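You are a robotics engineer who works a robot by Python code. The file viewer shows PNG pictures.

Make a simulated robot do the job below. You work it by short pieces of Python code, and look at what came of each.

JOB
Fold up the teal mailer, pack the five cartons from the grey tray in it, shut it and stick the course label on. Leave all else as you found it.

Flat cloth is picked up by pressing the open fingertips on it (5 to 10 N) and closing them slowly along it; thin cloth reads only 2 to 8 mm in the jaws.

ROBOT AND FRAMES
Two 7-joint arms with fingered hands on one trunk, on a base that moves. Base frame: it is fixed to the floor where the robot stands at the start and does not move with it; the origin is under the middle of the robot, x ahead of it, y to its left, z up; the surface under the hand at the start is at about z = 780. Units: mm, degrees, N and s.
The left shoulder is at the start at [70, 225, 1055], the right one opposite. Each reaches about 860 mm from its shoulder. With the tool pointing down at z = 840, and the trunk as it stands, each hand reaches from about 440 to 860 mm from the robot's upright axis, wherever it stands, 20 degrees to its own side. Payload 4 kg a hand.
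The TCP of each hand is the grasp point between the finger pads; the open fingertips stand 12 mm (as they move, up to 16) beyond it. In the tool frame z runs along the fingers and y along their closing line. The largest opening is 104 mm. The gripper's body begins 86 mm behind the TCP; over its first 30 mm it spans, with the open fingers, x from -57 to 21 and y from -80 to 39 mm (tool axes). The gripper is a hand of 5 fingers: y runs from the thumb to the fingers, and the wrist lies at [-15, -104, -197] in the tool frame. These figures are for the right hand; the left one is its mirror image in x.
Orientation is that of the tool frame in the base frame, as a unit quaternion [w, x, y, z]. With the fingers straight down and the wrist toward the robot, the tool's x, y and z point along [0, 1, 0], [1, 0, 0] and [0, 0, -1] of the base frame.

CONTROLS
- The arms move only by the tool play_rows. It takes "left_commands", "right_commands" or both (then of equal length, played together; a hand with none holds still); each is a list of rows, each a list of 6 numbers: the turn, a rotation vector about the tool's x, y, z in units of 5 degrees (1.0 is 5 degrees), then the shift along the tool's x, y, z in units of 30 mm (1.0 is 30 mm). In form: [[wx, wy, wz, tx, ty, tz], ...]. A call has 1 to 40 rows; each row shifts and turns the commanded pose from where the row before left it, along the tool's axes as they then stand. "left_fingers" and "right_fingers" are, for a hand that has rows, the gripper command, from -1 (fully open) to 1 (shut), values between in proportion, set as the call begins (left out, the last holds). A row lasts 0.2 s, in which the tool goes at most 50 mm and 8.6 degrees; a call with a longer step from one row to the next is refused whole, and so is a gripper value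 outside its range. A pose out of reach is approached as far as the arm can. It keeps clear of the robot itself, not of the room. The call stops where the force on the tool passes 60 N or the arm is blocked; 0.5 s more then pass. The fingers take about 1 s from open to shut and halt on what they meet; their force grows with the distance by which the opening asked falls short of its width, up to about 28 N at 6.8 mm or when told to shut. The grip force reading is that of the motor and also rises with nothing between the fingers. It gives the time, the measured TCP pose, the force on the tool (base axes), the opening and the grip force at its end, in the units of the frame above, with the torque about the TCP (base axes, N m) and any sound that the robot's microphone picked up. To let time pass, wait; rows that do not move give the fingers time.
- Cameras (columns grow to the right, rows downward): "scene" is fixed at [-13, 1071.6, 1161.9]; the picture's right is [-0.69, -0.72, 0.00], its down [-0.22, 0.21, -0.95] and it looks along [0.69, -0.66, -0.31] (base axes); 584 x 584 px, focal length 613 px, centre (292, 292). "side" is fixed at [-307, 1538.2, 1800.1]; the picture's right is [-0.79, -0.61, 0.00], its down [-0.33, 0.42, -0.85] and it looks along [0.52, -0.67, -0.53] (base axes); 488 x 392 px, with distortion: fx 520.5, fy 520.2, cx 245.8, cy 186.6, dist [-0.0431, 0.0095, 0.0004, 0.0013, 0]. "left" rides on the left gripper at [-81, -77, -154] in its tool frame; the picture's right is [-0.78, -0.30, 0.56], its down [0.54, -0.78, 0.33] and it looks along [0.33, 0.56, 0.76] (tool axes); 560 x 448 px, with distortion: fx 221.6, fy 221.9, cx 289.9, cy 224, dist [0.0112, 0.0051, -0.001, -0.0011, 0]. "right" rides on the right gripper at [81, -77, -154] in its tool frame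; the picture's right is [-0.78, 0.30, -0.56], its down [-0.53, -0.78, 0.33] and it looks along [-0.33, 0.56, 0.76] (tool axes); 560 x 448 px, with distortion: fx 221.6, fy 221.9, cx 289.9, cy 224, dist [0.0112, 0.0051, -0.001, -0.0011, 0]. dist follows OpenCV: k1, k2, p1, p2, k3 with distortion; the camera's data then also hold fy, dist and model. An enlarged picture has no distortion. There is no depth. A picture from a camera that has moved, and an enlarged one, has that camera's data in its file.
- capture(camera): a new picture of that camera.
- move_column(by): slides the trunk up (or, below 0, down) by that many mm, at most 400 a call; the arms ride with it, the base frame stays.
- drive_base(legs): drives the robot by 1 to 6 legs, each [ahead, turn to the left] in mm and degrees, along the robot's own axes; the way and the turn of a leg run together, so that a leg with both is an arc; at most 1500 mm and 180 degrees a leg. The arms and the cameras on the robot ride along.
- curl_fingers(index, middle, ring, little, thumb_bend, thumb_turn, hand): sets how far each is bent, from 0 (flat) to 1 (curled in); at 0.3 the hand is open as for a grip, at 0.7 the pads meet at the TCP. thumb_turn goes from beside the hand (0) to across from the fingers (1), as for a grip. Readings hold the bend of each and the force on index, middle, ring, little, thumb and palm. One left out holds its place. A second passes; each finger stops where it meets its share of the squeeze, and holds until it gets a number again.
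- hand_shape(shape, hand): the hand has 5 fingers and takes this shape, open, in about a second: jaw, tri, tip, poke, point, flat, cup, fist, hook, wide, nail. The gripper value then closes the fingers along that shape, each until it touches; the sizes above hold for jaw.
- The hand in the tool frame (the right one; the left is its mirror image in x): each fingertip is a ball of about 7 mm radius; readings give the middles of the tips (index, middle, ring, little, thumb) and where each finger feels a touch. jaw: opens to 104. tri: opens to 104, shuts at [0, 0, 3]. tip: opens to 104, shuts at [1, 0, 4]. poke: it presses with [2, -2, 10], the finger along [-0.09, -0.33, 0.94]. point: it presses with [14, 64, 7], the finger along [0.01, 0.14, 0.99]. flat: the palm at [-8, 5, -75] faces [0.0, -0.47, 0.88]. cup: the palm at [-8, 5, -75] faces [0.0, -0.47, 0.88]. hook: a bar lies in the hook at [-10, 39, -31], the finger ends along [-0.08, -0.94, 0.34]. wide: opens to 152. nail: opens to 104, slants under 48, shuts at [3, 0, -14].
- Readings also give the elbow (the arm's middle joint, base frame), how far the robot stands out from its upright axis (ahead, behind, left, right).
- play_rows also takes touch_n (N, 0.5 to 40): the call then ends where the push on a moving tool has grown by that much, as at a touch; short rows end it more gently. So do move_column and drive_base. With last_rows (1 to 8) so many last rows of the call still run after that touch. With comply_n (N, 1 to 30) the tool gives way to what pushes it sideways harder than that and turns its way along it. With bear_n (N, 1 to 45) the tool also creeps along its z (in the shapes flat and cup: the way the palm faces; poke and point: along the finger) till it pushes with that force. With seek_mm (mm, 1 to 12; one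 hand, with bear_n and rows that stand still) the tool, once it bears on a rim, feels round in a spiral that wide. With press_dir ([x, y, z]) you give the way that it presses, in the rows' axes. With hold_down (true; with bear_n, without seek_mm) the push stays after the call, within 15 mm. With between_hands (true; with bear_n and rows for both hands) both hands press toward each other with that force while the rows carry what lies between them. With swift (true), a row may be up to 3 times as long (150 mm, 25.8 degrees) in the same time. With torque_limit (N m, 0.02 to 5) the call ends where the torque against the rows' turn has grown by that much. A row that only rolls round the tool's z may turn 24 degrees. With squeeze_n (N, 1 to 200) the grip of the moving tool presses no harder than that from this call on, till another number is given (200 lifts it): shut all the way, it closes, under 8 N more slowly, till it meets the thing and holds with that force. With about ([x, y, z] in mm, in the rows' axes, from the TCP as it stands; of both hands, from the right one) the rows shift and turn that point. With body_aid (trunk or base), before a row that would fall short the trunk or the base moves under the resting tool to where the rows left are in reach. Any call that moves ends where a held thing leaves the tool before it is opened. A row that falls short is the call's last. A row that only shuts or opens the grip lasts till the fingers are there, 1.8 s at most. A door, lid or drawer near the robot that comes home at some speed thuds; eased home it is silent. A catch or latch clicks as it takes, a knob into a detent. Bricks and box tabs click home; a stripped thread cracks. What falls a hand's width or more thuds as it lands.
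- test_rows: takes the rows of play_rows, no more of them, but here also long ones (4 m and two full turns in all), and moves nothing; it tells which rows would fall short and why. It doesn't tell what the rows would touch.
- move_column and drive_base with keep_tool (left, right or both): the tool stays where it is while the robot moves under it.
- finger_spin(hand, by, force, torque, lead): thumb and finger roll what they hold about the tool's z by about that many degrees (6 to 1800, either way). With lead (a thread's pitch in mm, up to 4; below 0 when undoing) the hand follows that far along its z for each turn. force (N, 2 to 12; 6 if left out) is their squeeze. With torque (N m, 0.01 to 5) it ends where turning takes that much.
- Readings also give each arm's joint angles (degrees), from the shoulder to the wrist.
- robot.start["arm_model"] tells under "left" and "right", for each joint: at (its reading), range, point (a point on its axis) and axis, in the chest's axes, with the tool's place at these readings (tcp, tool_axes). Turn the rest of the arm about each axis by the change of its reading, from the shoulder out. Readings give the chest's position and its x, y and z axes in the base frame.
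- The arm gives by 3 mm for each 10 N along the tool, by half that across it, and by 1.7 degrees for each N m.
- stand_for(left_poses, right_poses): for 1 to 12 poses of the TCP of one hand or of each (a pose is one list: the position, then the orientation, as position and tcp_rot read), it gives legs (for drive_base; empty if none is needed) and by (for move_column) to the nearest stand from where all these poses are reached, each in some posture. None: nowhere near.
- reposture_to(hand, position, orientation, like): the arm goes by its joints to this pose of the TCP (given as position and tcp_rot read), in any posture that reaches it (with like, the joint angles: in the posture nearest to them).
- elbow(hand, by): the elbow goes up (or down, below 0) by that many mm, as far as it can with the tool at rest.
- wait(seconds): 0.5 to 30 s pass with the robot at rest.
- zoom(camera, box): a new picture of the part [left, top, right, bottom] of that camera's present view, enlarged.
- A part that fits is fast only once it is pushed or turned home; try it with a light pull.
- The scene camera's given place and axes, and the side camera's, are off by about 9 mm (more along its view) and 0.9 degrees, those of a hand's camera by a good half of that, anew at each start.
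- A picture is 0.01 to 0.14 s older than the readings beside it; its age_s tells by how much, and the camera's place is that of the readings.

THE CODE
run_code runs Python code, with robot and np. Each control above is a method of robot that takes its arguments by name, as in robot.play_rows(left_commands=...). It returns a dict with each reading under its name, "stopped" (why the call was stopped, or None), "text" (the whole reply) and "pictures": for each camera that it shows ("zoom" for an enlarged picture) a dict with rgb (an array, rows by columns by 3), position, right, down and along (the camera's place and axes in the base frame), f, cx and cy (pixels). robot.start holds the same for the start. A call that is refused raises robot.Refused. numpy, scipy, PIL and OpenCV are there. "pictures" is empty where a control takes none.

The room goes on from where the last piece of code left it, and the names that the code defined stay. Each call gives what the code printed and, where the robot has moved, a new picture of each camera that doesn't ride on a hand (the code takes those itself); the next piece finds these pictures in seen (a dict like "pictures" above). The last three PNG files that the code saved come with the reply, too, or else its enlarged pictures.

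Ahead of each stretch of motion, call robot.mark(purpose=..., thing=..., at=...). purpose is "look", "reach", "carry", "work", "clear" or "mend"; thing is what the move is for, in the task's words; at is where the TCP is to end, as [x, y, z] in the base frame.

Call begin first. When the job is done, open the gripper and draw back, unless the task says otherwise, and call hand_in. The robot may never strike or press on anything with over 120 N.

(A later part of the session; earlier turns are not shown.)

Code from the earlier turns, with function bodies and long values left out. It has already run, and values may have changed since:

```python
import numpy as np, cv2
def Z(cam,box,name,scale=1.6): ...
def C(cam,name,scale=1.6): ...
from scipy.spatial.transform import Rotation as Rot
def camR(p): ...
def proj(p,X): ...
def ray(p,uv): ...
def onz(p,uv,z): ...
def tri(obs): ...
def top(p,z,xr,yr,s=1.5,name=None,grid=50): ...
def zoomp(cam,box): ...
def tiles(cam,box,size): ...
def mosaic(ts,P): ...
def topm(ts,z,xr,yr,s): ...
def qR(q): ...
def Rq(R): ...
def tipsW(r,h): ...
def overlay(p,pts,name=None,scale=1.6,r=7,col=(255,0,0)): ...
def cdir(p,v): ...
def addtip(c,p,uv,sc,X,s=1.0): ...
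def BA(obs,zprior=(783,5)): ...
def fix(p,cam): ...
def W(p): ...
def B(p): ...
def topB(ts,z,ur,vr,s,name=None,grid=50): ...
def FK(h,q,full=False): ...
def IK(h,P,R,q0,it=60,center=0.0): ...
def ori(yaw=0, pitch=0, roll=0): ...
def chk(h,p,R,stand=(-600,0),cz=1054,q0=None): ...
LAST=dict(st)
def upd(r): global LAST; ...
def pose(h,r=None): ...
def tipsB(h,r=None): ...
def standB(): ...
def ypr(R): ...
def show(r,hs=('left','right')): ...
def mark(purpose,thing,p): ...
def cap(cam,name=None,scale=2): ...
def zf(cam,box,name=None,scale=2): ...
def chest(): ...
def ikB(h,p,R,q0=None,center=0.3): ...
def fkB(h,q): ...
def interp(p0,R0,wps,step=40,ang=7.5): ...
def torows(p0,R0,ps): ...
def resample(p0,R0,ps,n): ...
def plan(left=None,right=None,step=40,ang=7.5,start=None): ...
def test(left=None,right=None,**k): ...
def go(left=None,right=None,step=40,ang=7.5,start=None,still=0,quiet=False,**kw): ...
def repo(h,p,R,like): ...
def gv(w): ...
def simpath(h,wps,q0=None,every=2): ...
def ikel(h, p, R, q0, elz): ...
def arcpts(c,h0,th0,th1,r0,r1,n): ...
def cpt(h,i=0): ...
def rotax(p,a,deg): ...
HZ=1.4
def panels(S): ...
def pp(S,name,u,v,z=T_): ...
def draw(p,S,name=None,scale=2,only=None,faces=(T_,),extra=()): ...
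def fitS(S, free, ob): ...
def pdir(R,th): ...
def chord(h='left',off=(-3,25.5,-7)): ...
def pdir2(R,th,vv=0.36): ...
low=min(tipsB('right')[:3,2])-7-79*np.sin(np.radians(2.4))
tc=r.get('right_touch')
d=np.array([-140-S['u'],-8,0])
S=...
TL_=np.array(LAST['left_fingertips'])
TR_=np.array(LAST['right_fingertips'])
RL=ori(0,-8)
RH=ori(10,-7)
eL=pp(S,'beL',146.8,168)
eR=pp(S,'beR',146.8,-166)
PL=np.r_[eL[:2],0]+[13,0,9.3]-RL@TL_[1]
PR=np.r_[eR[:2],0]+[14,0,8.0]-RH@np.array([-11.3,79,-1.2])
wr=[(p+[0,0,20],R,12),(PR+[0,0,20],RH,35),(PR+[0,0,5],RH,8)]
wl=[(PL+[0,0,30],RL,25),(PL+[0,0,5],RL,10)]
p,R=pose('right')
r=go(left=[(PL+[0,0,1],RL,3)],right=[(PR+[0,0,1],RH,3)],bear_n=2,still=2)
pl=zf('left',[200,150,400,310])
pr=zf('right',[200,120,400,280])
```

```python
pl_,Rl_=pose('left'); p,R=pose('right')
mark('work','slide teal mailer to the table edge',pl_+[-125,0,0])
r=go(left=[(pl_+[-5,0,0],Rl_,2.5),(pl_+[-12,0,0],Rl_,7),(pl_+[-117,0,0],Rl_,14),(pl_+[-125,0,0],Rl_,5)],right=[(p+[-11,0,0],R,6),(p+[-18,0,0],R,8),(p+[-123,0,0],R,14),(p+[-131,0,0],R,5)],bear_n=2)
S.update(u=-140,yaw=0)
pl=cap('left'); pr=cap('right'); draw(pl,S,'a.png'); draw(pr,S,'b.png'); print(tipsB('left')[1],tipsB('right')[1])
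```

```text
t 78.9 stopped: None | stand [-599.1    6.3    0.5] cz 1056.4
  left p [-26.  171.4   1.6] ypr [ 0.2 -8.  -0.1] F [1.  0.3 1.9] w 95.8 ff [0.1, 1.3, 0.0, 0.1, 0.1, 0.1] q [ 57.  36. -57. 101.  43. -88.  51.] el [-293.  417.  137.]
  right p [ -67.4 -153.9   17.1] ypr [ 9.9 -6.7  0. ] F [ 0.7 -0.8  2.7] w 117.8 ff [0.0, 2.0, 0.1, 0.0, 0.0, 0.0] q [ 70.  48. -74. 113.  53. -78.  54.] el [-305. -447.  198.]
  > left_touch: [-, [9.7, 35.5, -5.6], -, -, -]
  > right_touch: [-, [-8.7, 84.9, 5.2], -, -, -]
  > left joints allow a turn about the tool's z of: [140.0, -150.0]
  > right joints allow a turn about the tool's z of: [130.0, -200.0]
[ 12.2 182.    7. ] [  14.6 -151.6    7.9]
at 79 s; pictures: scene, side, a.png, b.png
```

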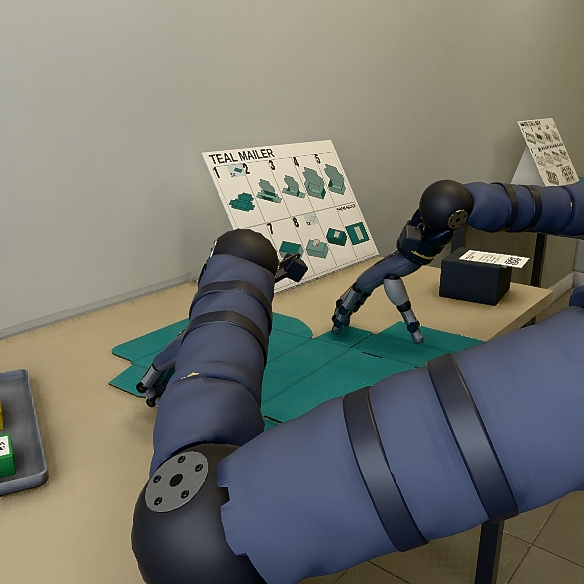

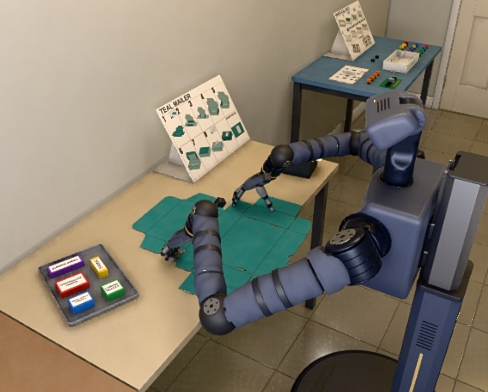

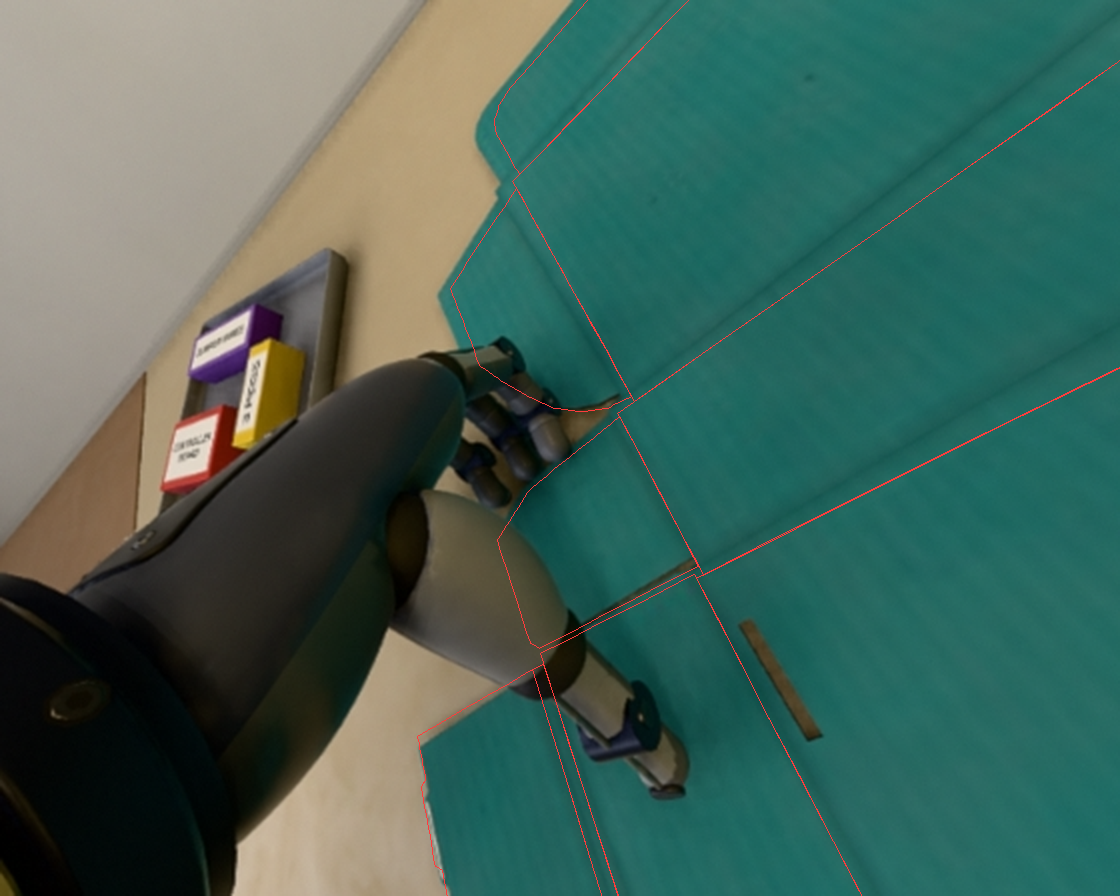

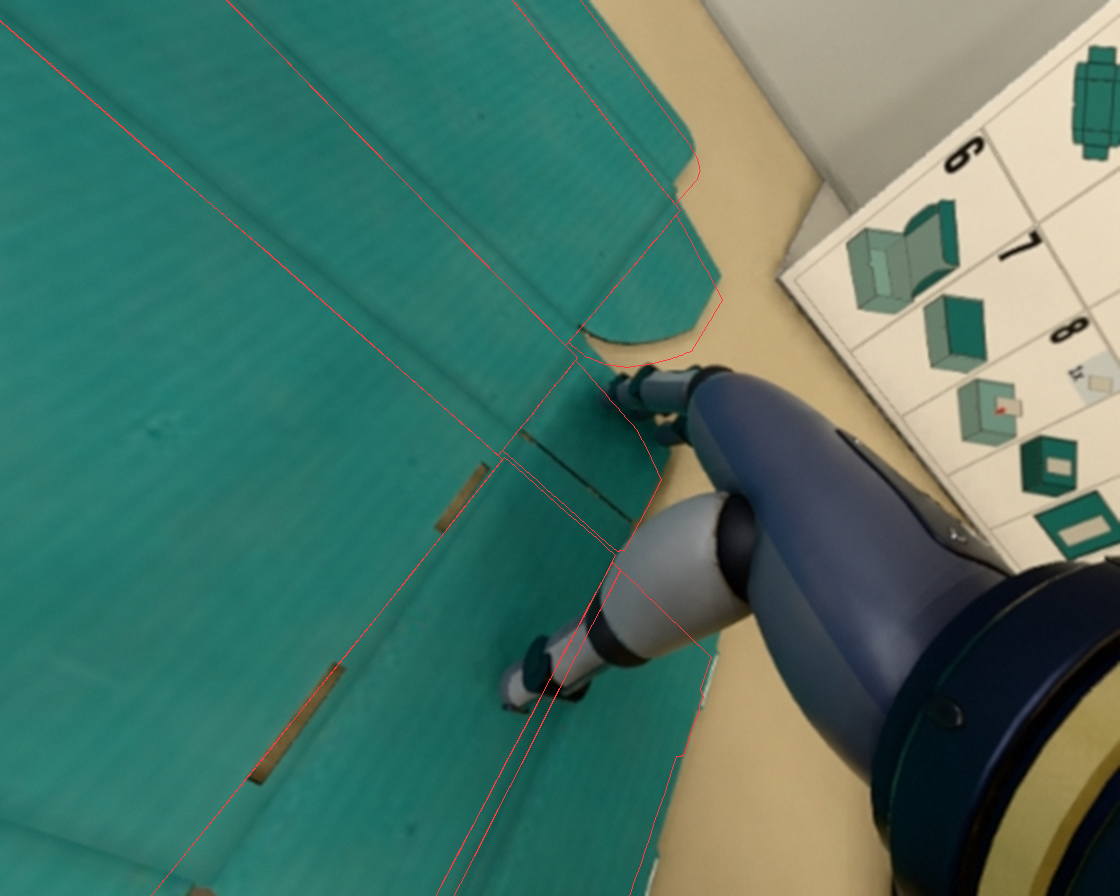

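```python
S=fitS(S,['u','v','yaw'],[(pl,2,(438,297),'dustL',283,176.5),(pl,2,(420,745),'inL',75.5,273),(pl,2,(822,737),'base',26.5,117),(pl,2,(752,620),'base',60,117),(pr,2,(721,275),'dustR',283,-176.5),(pr,2,(332,662),'base',-26.5,-117),(pr,2,(248,779),'base',-60,-117),(pr,2,(483,463),'base',60,-117)])
for k in (('inL',-77,255),('inR',-77,-255),('beR',146.8,-166),('beL',146.8,168)): print(k,pp(S,*k))
sd=zf('side',[120,170,330,320]); draw(sd,S,'a.png',2.4); pr2=zf('right',[260,150,380,250],'b.png')
```

```text
{'u': -130.97, 'v': 9.29, 'yaw': 2.85} res [1.3 1.2 1.  0.6 1.1 0.7 1.4 1.5]
('inL', -77, 255) [-220.6  260.1    2.8]
('inR', -77, -255) [-195.2 -249.2    2.8]
('beR', 146.8, -166) [  23.9 -149.2    2.8]
('beL', 146.8, 168) [  7.3 184.4   2.8]
at 79 s; pictures: a.png, b.png
```

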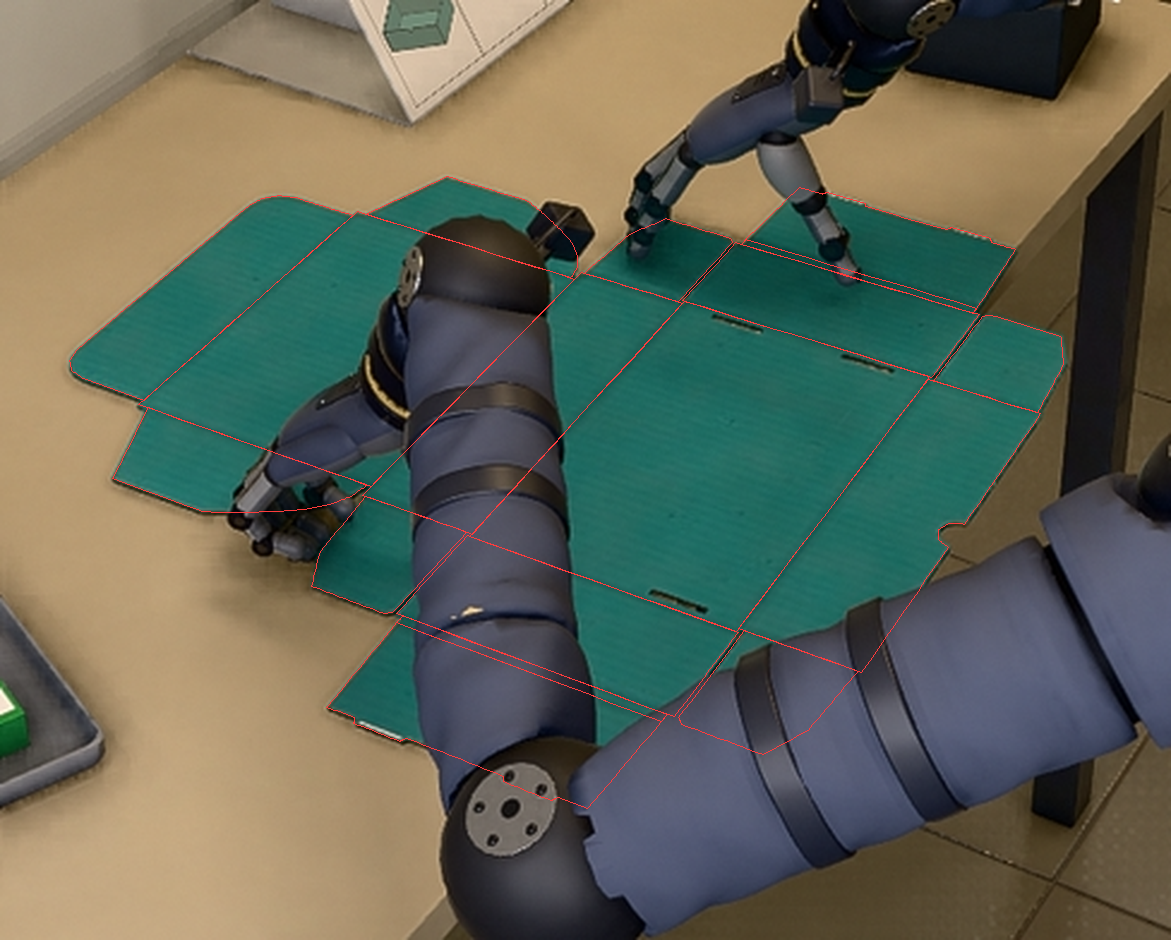

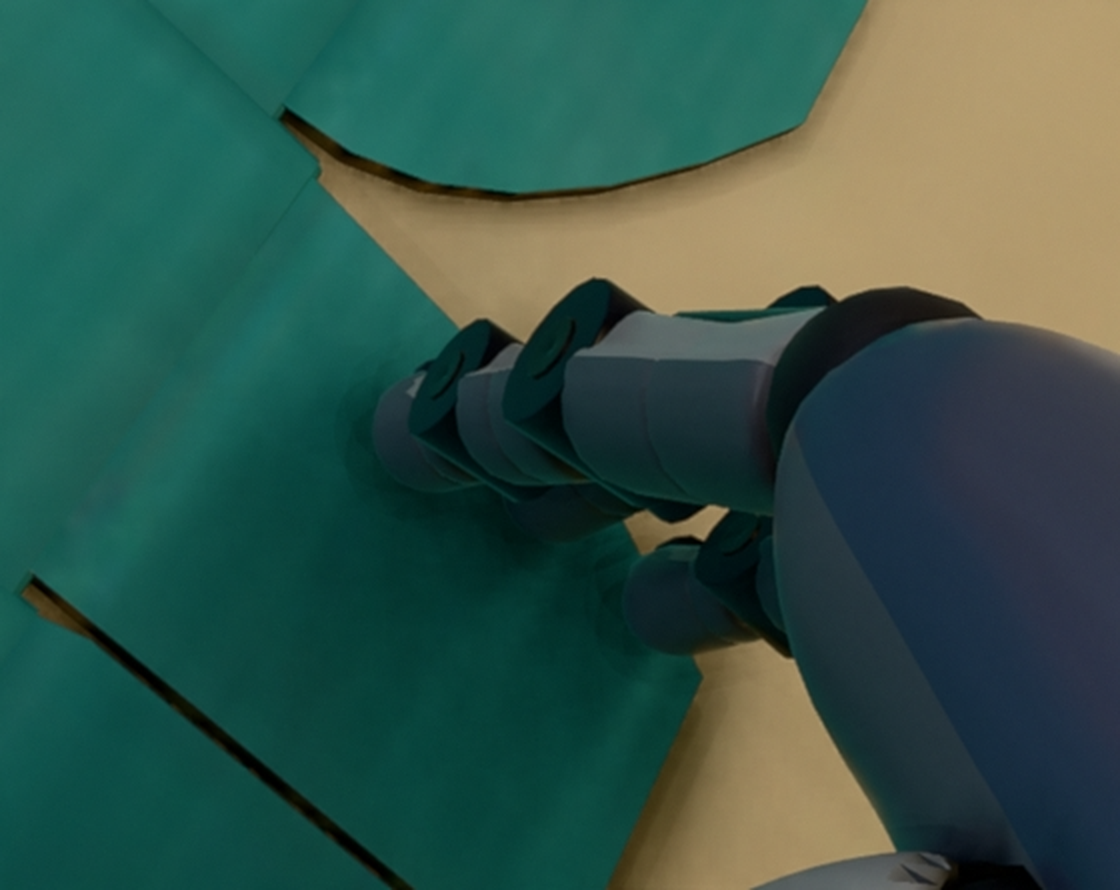

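```python
def bx(u,v,z=0.): return pp({k:S.get(k,0) for k in('u','v','yaw')},'base',u,v,z)
YW=S['yaw']
RL=ori(YW-14,-8); IDX=TL_[0]
PL=bx(310,155,62)-RL@IDX
RH=ori(32,-2); PR=np.array([-209,-36,24.])
pl_,Rl_=pose('left'); p,R=pose('right')
wl=[(pl_+[2,0,22],Rl_,12),(PL,RL,30)]; wr=[(p+[0,0,16],R,10),(PR+[0,0,4],RH,30),(PR+[0,0,-8],RH,12)]
test(left=wl+[(PL+[0,0,-35],RL)],right=wr)
mark('reach','teal mailer lid edge',PL)
r=go(left=wl,right=wr); print(tipsB('right'),r['right_fingertips'])
```

```text
rows 10 every row is in reach
left fingertips at the last pose, as now bent (base frame): [[743.0, 716.0, 806.0], [748.0, 735.0, 800.0], [744.0, 752.0, 805.0], [738.0, 772.0, 822.0], [634.0, 729.0, 811.0]]
right fingertips at the last pose, as now bent (base frame): [[444.0, 508.0, 797.0], [462.0, 498.0, 793.0], [468.0, 480.0, 798.0], [472.0, 461.0, 817.0], [345.0, 419.0, 797.0]]
t 81.4 stopped: None | stand [-599.1    6.3    0.5] cz 1055.5
  left p [138.4 194.1  50.8] ypr [-11.2  -8.1   0. ] F [ 1.1  0.4 -0.2] w 95.8 ff [0.0, 0.1, 0.1, 0.1, 0.0, 0.0] q [ 75.  18. -54.  49.  52. -74.  11.] el [-222.  323.  203.]
  right p [-210.   -36.5   17. ] ypr [32.2 -2.   0. ] F [-0.  -0.9 -1. ] w 117.7 ff [0.0, 0.0, 0.1, 0.0, 0.1, 0.0] q [ 66.  39. -80. 136.  43. -83.  62.] el [-278. -411.  172.]
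  > left joints allow a turn about the tool's z of: [30.0, -60.0]
  > right joints allow a turn about the tool's z of: [100.0, -230.0]
[[-153.1    9.    18.9]
 [-136.5   -3.4   15.3]
 [-130.9  -21.4   19.6]
 [-130.9  -41.9   38.8]
 [-261.7  -67.4   18.5]] [[8.1, 72.3, -4.5], [-11.2, 79.8, -1.2], [-29.4, 74.8, -5.3], [-46.7, 63.3, -24.1], [1.4, -60.2, 0.7]]
at 81 s; pictures: scene, side
```

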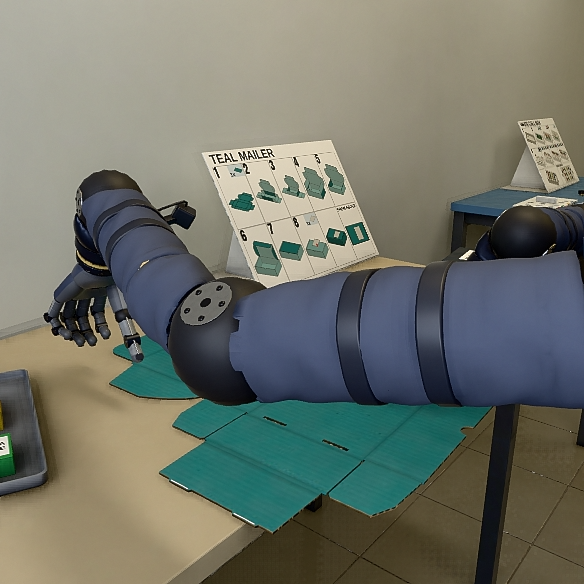

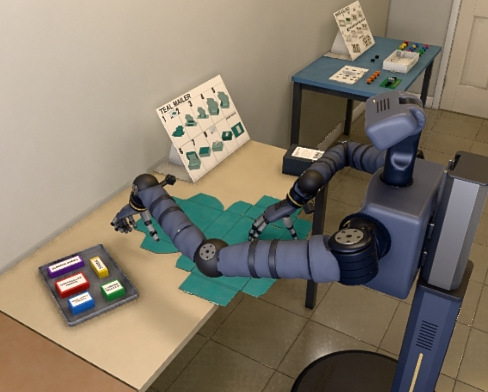

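```python
def about(p,R,c,axis,deg):
    Q=Rot.from_rotvec(np.array(axis,float)*np.radians(deg)).as_matrix(); c=np.array(c,float); return c+Q@(p-c),Q@R
p,R=pose('right'); p1=p+[0,0,-6.0]; PIV=(-191.5,0,0)
ROCK0=(p1,R)
wr=[(p1,R,3)]+[about(p1+[0,0,-1.4*k/8],R,PIV,(0,-1,0),14*k/8) for k in range(1,9)]
mark('work','tip teal mailer over the table edge',wr[-1][0])
r=go(right=wr,still=2); print(tipsB('right'))
ps=zf('scene',[40,290,340,540],'a.png'); pl=cap('left','b.png'); pr=cap('right','c.png')
```

```text
t 84.2 stopped: None | stand [-599.1    6.3    0.5] cz 1055.8
  right p [-210.8  -35.9    5. ] ypr [32.8  9.5 -7.5] F [ 0.5 -0.3  2.9] w 118.2 ff [0.0, 0.4, 0.0, 0.0, 2.2, 0.0] q [ 62.  38. -88. 142.  19. -86.  65.] el [-284. -406.  150.]
  > left_mean force: [0.23, -0.19, 0.3]
  > right_mean force: [0.11, -0.09, 2.55]
  > right_touch: [-, [-11.1, 77.9, 6.1], -, -, [0.2, -59.6, 7.2]]
  > right joints allow a turn about the tool's z of: [30.0, -260.0]
[[-155.9    9.7   20.2]
 [-139.7   -3.3   20.1]
 [-134.6  -20.7   26.3]
 [-139.   -41.    45. ]
 [-259.6  -68.    -5.1]]
at 84 s; pictures: scene, side, a.png, b.png, c.png
```

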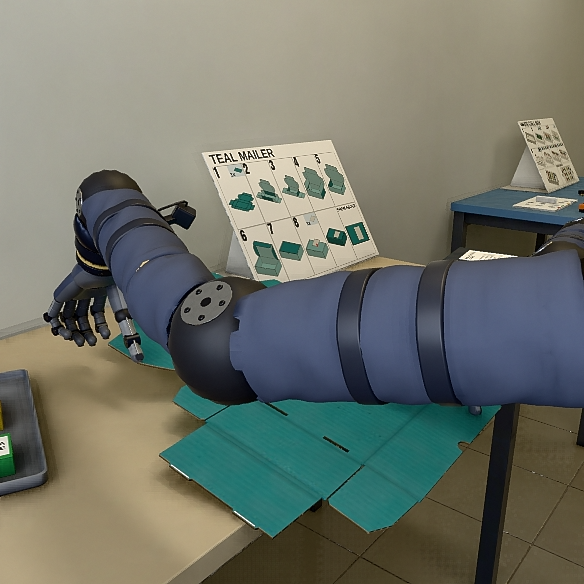

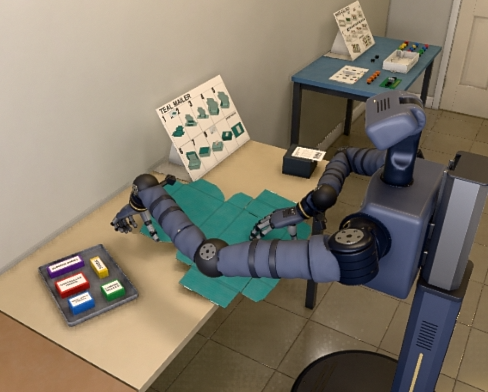

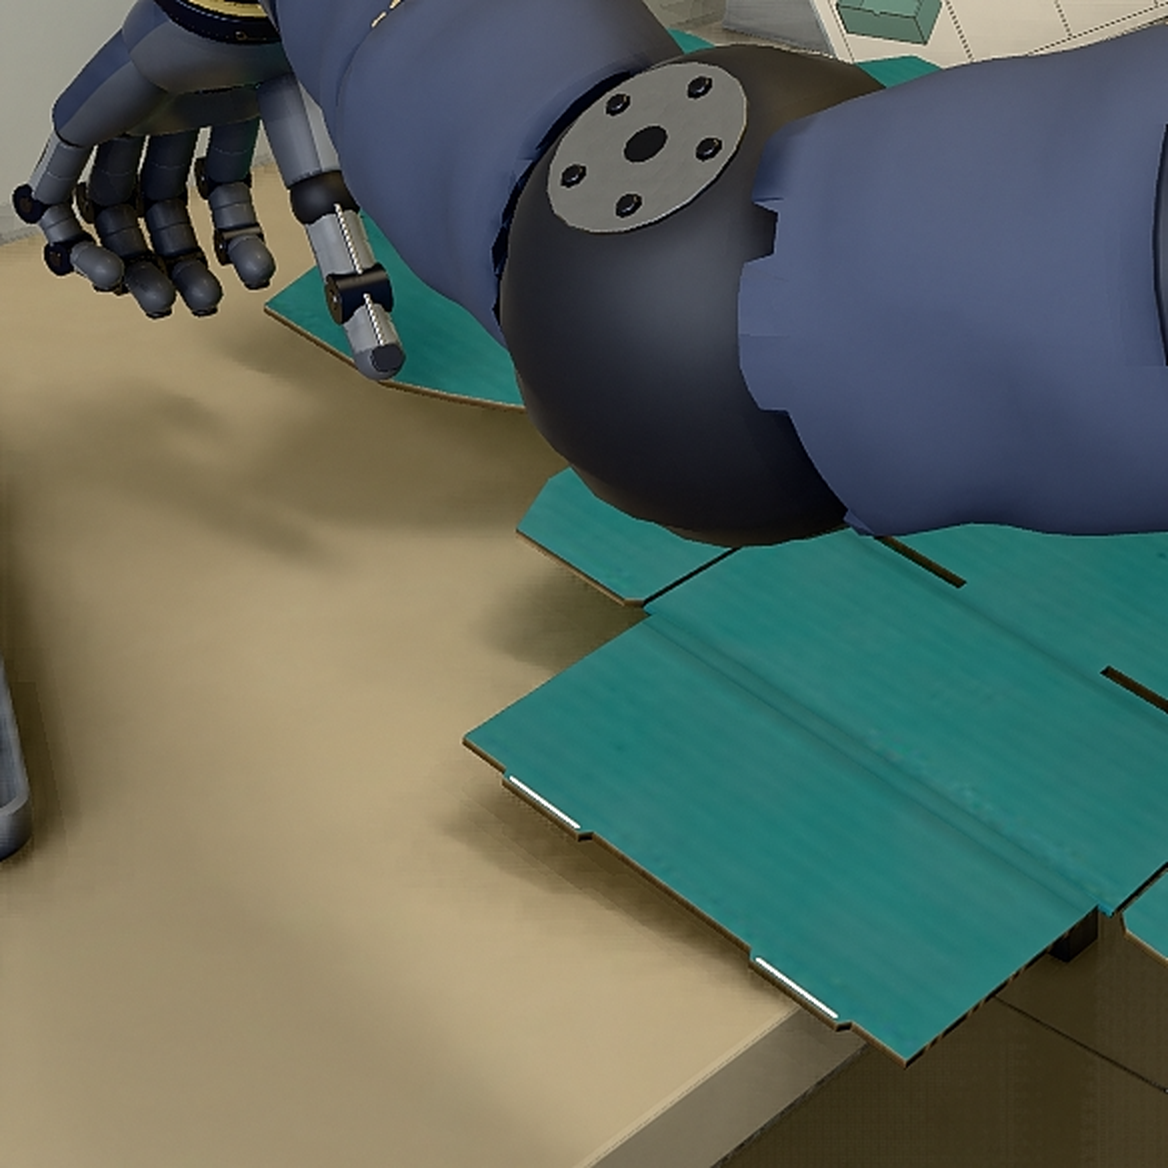

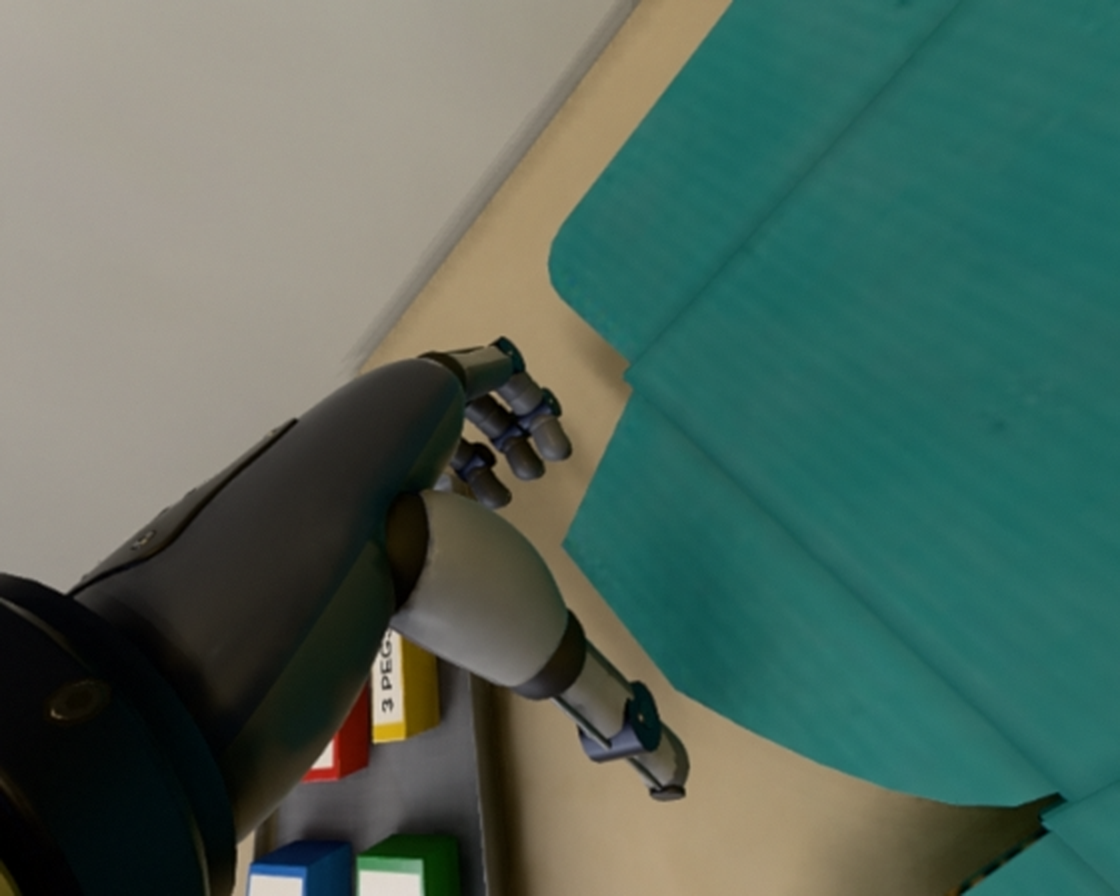

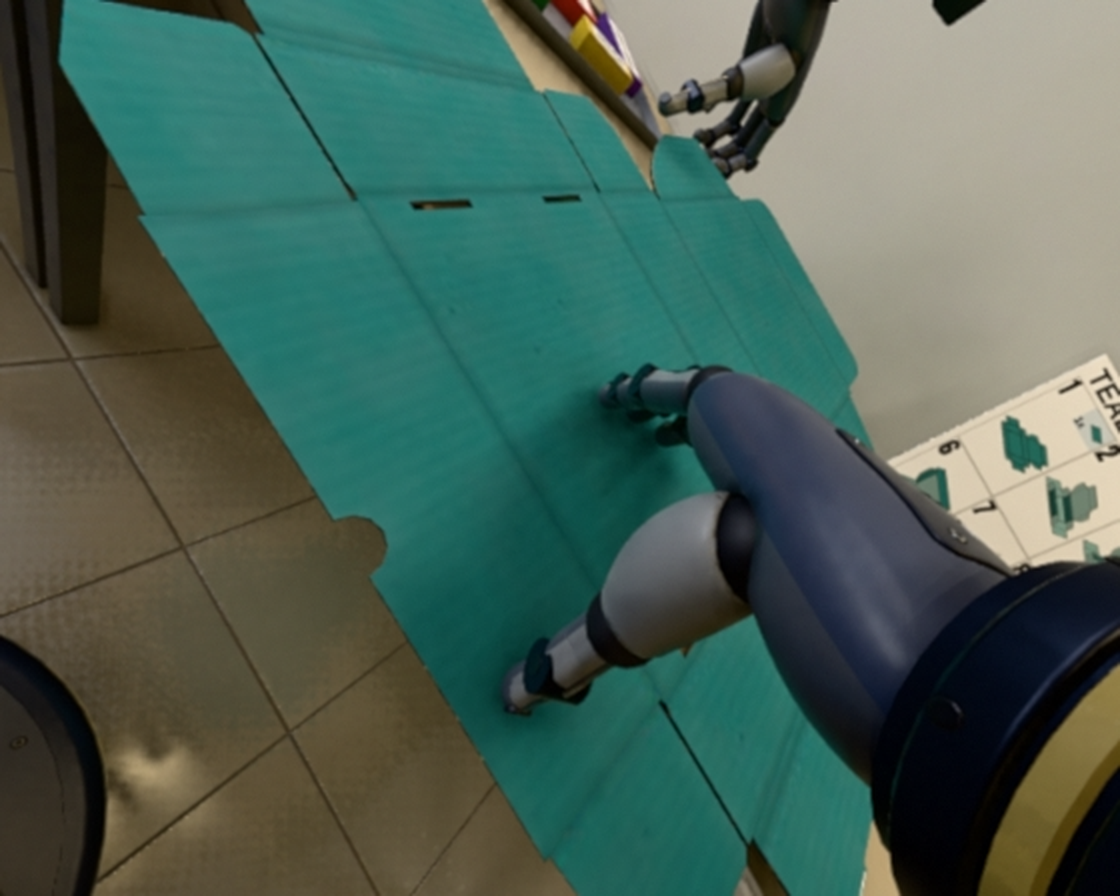

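```python
_pan=panels
def panels(S):
    out=_pan(S); M=rotax((-191.5,0,0),(0,-1,0),S.get('tilt',0.))
    return {k:(M@a,b) for k,(a,b) in out.items()}
S1=fitS({**S,'tilt':10},['u','v','yaw','tilt','back','lid','front','outL'],[(ps,2,(265,307),'dustL',283,176.5),(ps,2,(517,528),'beL',134.2,200),(ps,2,(464,738),'inL',75.5,273),(ps,2,(906,1060),'inL',-75.5,273),(ps,2,(964,583),'base',26.5,117),
 (pl,2,(562,544),'dustL',283,176.5),(pl,2,(677,689),'dustL',222,176.5),(pl,2,(624,378),'lid',311.5,114.5),(pl,2,(1043,815),'back',152.2,123),(pr,2,(140,217),'front',-152.5,123),(pr,2,(333,520),'front',-152.5,11),(pr,2,(371,577),'front',-152.5,-11),(pr,2,(413,209),'base',-60,117)])
print(tri([(ps,np.array((265,307))/2),(pl,np.array((562,544))/2)])[0] @np.eye(3), B(tri([(ps,np.array((265,307))/2),(pl,np.array((562,544))/2)])[0]))
print(pp(S1,'dustL',290.6,155,0),pp(S1,'dustL',272,155,0),tipsB('left'))
```

```text
{'u': -132.52, 'v': 10.43, 'yaw': 2.57, 'tilt': 10.52, 'back': 0.02, 'lid': -0.27, 'front': -7.22, 'outL': -0.13} res [0.8 0.4 0.5 0.5 1.1 1.9 0.7 0.8 0.8 0.8 1.4 1.5 1.9]
[707.4 732.7 841.8] [137.8 199.3  62.3]
[145.2 178.3  61.9] [126.9 177.5  58.6] [[171.4 179.8  62.2]
 [177.9 196.7  56.2]
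 [176.  214.6  60.8]
 [172.2 234.7  78.9]
 [ 64.2 206.   67.8]]
at 84 s; pictures: none, as the robot has not moved
```

```python
pl_,Rl_=pose('left'); it=tipsB('left')[0]
tg=np.array([126,177.,46]); 
mark('reach','teal mailer lid edge',pl_+tg-it)
r=go(left=[(pl_+np.array([163,178.5,47])-it,Rl_,10),(pl_+tg-it,Rl_,10)]); print(tipsB('left')[0])
p,R=pose('right'); p1,R1=ROCK0
wr=[about(p1+[0,0,-1.4*k/6],R1,PIV,(0,-1,0),14*k/6) for k in range(5,-1,-1)]+[about(p1,R1,(-136.5,0,9),(0,-1,0),-3)]
mark('work','hold teal mailer base down',wr[-1][0])
r=go(right=wr)
r=upd(robot.play_rows(right_commands=[[0]*6]*5,bear_n=20,hold_down=True)); show(r); print(tipsB('right'),tipsB('left')[0])
S.update(u=S1['u'],v=S1['v'],yaw=S1['yaw'],back=10,lid=3)
ps=zf('scene',[40,290,340,540]); pl=cap('left'); pr=cap('right'); draw(ps,S,'a.png');draw(pl,S,'b.png');draw(pr,S,'c.png');
```

```text
t 85.7 stopped: stopped in row 6 (right hand): the held thing left the tool; the commanded pose is now the measured one | stand [-599.1    6.3    0.5] cz 1055.7
  left p [109.3 191.1  34.2] ypr [-11.2  -8.1   0. ] F [-0.4  0.3  0.2] w 95.9 ff [0.0, 0.1, 0.1, 0.0, 0.0, 0.0] q [ 70.  24. -56.  62.  52. -76.  18.] el [-236.  352.  182.]
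  > right_touch: [-, -, -, -, [0.7, -59.4, 7.9]]
  > left joints allow a turn about the tool's z of: [50.0, -80.0]
  > stopped in row 6 (right hand): the held thing left the tool; the commanded pose is now the measured one
[142.3 177.   45.6]
t 87.6 stopped: None | stand [-599.1    6.3    0.5] cz 1055.7
  right p [-210.3  -35.2   15.4] ypr [32.3 -3.9  1.5] F [ 0.1 -0.3  5.4] w 118.0 ff [0.1, 5.1, 0.1, 0.0, 0.1, 0.1] q [ 66.  39. -79. 135.  46. -82.  61.] el [-277. -409.  171.]
  > left_touch: [[-9.1, 34.0, -23.3], -, -, -, -]
  > right_touch: [-, [-15.2, 84.2, 4.9], -, -, -]
  > right joints allow a turn about the tool's z of: [100.0, -230.0]
t 89.1 stopped: None | stand [-599.2    6.3    0.5] cz 1055.7
  left p [107.1 190.4  35.9] ypr [-11.1  -8.    0.1] F [ 0.5 -0.4 -1.4] w 96.4 ff [1.2, 0.0, 0.1, 0.1, 0.1, 0.0] q [ 70.  24. -56.  62.  52. -76.  18.] el [-238.  351.  183.]
  right p [-209.6  -35.9    9.4] ypr [32.1 -1.4  1.3] F [-1.7 -2.5 18.1] w 114.9 ff [0.0, 18.2, 0.0, 0.0, 0.4, 0.0] q [ 64.  40. -80. 136.  41. -81.  62.] el [-284. -413.  164.]
  > left_mean force: [0.33, 0.31, -1.2]
  > left_touch: [[-8.8, 34.8, -23.3], -, -, -, -]
  > right_mean force: [-2.97, -2.21, 12.72]
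  > right_touch: [-, [-12.5, 87.2, 3.7], -, -, [0.1, -60.7, 9.0]]
  > right joints allow a turn about the tool's z of: [100.0, -230.0]
[[-153.8    7.    10.4]
 [-134.    -2.6    8.9]
 [-130.4  -21.2   12.3]
 [-130.4  -42.1   31. ]
 [-261.4  -66.8   10.5]] [141.1 175.5  46.7]
at 89 s; pictures: scene, side, a.png, b.png, c.png
```

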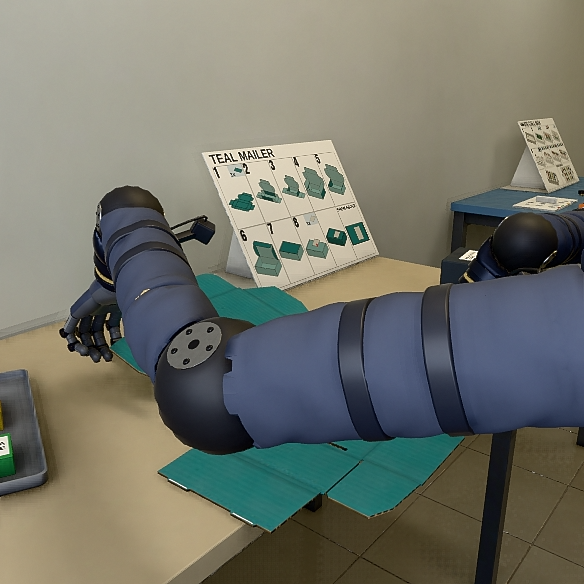

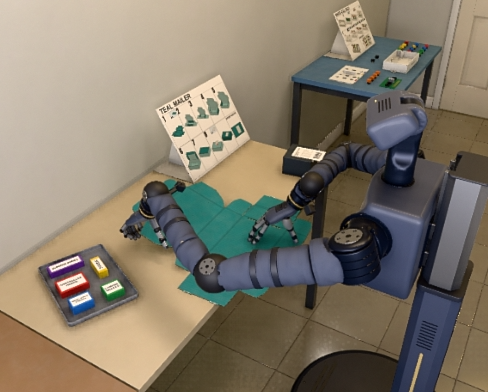

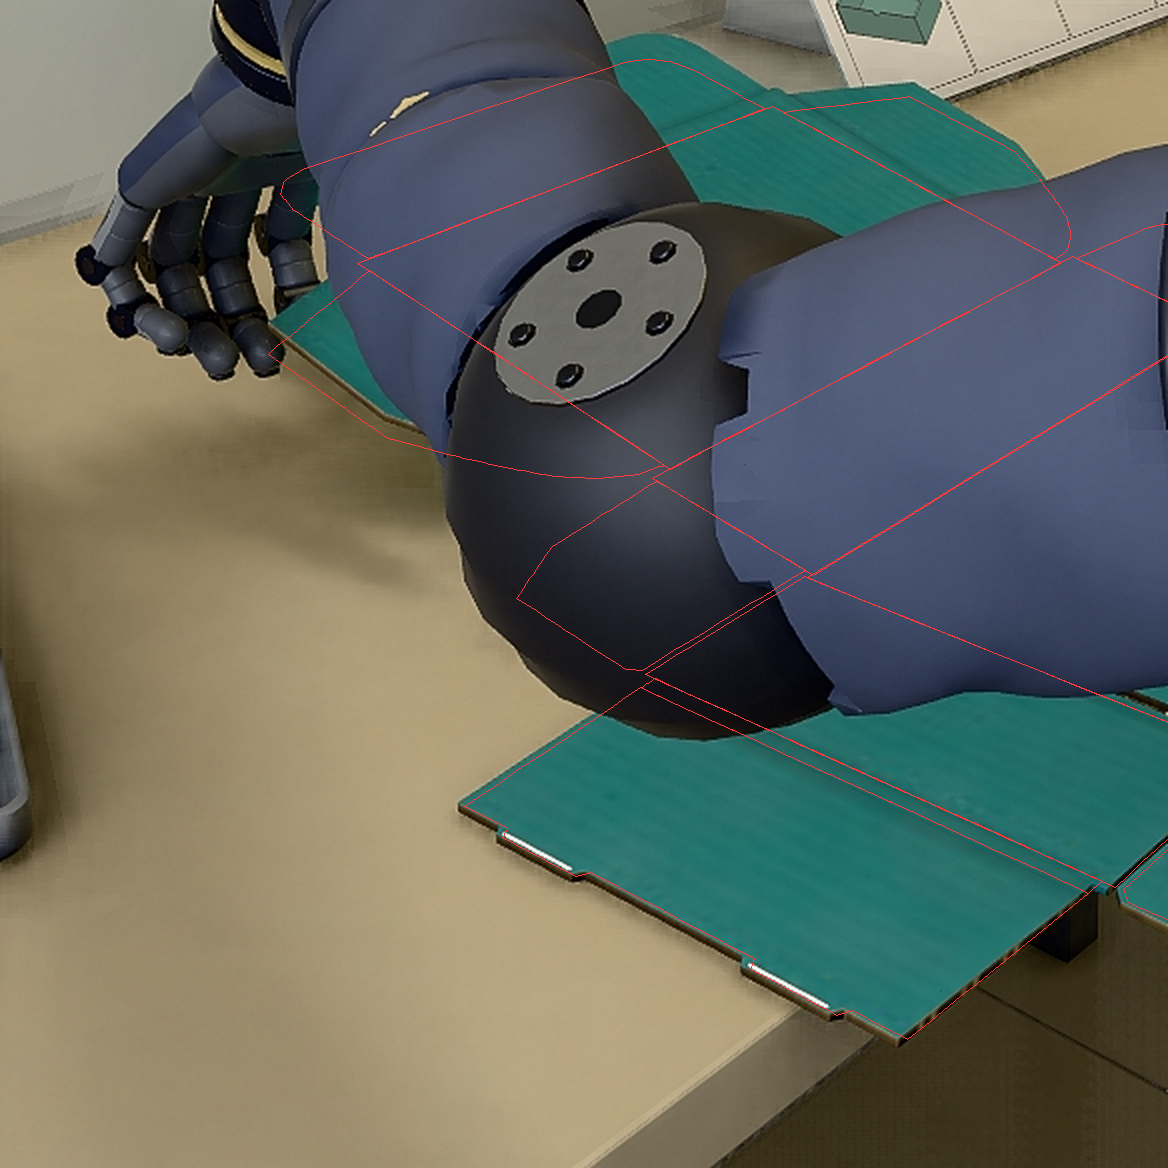

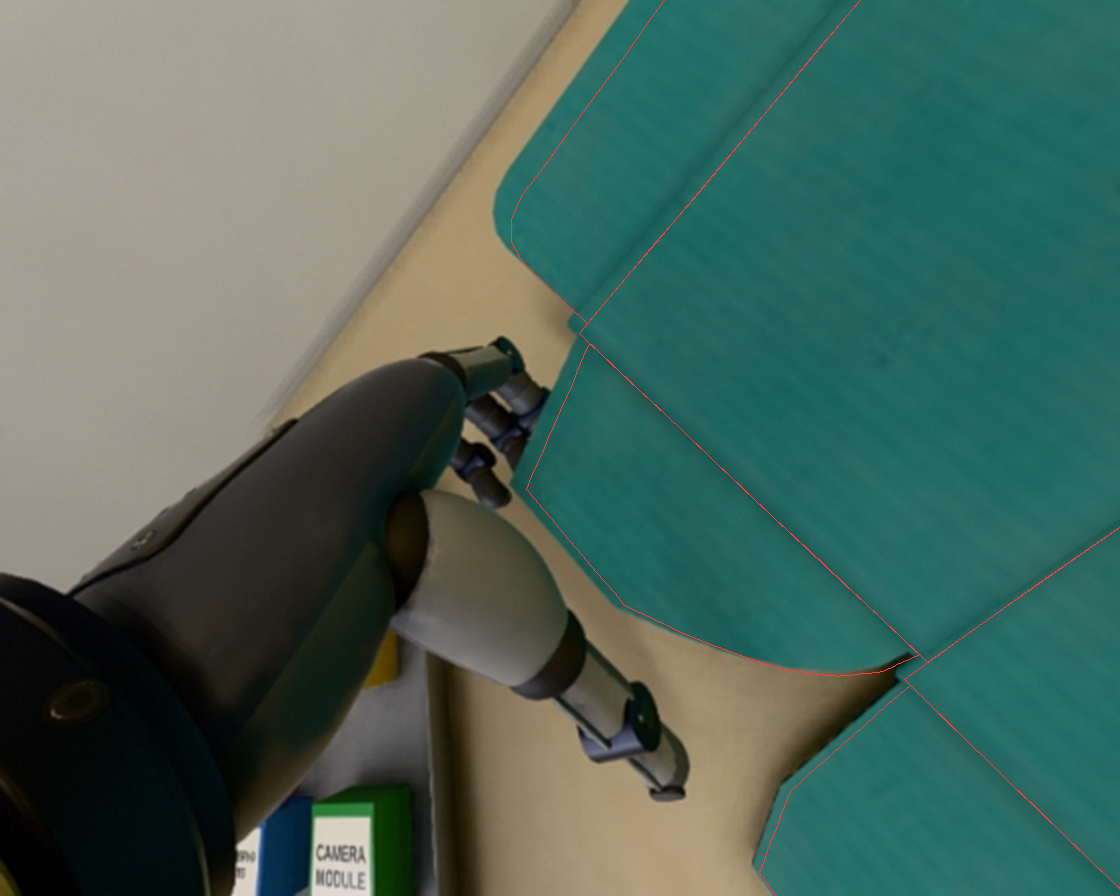

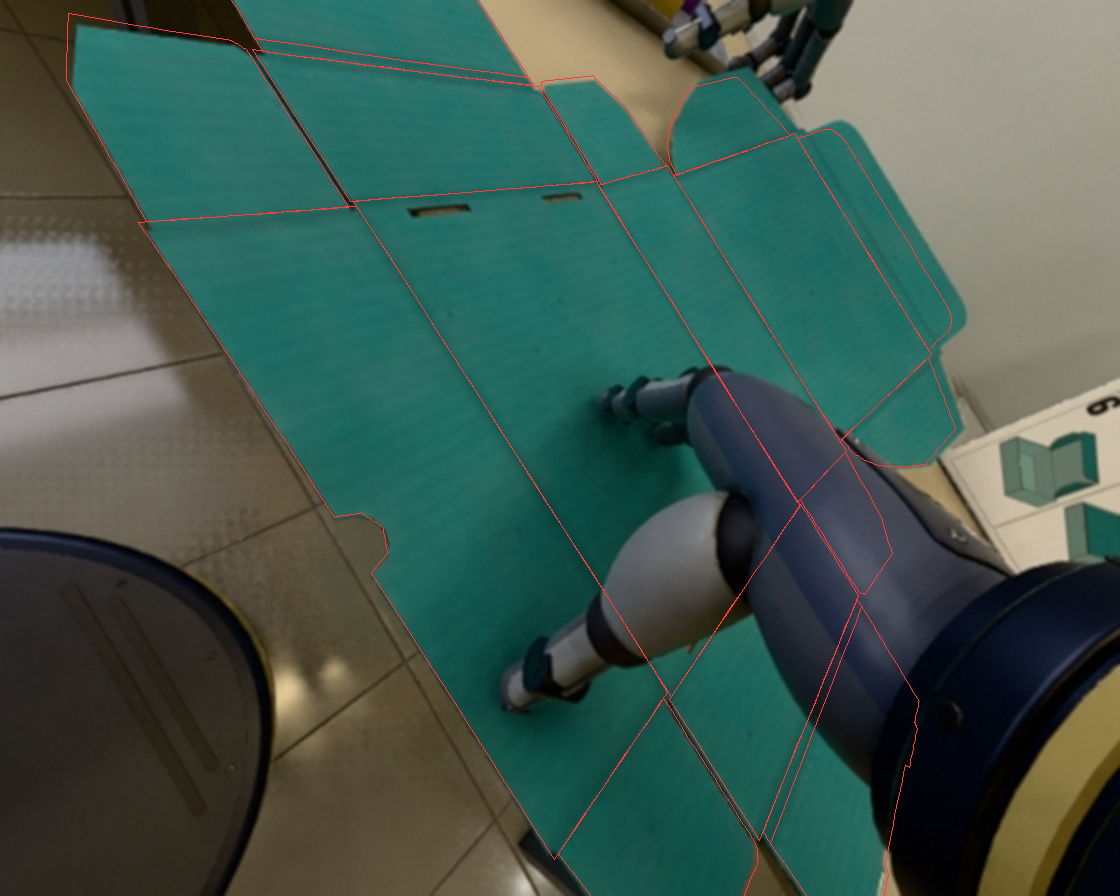

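```python
p,R=pose('right'); mt=tipsB('right')[1]
mark('work','hold teal mailer base down',p)
r=go(right=[about(p,R,mt,R[:,0],4.5)],bear_n=20,hold_down=True,still=2); print(tipsB('right')[[1,4]])
def swing(h,tip,ball_pts,Rs):
    return [(np.array(b)-R@tip,R) for b,R in zip(ball_pts,Rs)]
def ballB(rad,phi,v=155): return bx(81.3+rad*np.cos(np.radians(phi)),v,HZ+rad*np.sin(np.radians(phi)))
def toBox(X):
    M=panels({k:S.get(k,0) for k in('u','v','yaw')})['base'][0]; return (np.linalg.inv(M)@np.r_[X,1])[:3]
b=toBox(tipsB('left')[0]); print(b,np.hypot(b[0]-81.3,b[2]-HZ),np.degrees(np.arctan2(b[2]-HZ,b[0]-81.3)))
phis=[14.5,17,22,28,35,42,49,56,62,67,70]; rads=[197,191,190]+[189]*8
Rs=[ori(S['yaw']-14,-8+max(0,(f-35))*0.3) for f in phis]
wl=swing('left',IDX,[ballB(a,f,153) for a,f in zip(rads,phis)],Rs)
test(left=wl)
mark('work','fold teal mailer back wall',wl[-1][0])
r=go(left=wl,still=3); show(r,['right'])
S.update(back=62,lid=15)
ps=zf('scene',[40,140,440,540]); pl=cap('left'); pr=cap('right'); draw(ps,S,'a.png');draw(pl,S,'b.png');draw(pr,S,'c.png');
```

```text
t 90.0 stopped: stopped in row 3 (right hand): the held thing left the tool; the commanded pose is now the measured one | stand [-599.1    6.3    0.5] cz 1055.9
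  right p [-206.4  -33.5   15.6] ypr [32.1 -2.9  1.4] F [-1.8 -2.   7. ] w 117.7 ff [0.0, 6.9, 0.0, 0.0, 0.1, 0.0] q [ 66.  39. -78. 135.  44. -82.  61.] el [-278. -406.  169.]
  > left_mean force: [0.04, 0.78, -0.67]
  > left_touch: [[-9.1, 34.1, -22.9], -, -, -, -]
  > right_mean force: [-0.76, -2.81, 21.09]
  > right_touch: [-, [-13.2, 78.6, 9.1], -, -, -]
  > right joints allow a turn about the tool's z of: [100.0, -230.0]
  > stopped in row 3 (right hand): the held thing left the tool; the commanded pose is now the measured one
[[-139.    -3.     8.6]
 [-258.2  -64.3   18.3]]
[280.6 153.9  46.3] 204.29069049607554 12.700951861729537
rows 11 every row is in reach
left fingertips at the last pose, as now bent (base frame): [[581.0, 687.0, 957.0], [587.0, 705.0, 952.0], [582.0, 723.0, 956.0], [573.0, 742.0, 971.0], [473.0, 700.0, 943.0]]
t 93.3 stopped: None | stand [-599.1    6.3    0.5] cz 1054.0
  left p [-22.8 184.1 160.4] ypr [-11.    2.5   0.2] F [-0.3  0.9 -0.9] w 96.8 ff [1.4, 0.0, 0.0, 0.0, 0.1, 0.0] q [ 69.  41. -48. 108.  54. -92.  40.] el [-285.  441.  196.]
  > left_mean force: [0.7, 1.19, -0.26]
  > left_touch: [[-10.3, 29.5, -19.6], -, -, -, -]
  > right_mean force: [-0.75, -0.02, 3.87]
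  > right_touch: [-, [-20.3, 88.3, 1.3], -, -, -]
  > left joints allow a turn about the tool's z of: [180.0, -160.0]
t 93.3 stopped: None | stand [-599.1    6.3    0.5] cz 1054.0
  right p [-207.5  -32.9   14.2] ypr [32.2 -3.8  1.4] F [-0.4 -0.3  3.9] w 117.6 ff [0.0, 4.2, 0.1, 0.1, 0.0, 0.0] q [ 66.  39. -78. 134.  46. -82.  60.] el [-277. -408.  170.]
  > left_mean force: [0.7, 1.19, -0.26]
  > left_touch: [[-10.3, 29.5, -19.6], -, -, -, -]
  > right_mean force: [-0.75, -0.02, 3.87]
  > right_touch: [-, [-20.3, 88.3, 1.3], -, -, -]
  > left joints allow a turn about the tool's z of: [180.0, -160.0]
at 94 s; pictures: scene, side, a.png, b.png, c.png
```

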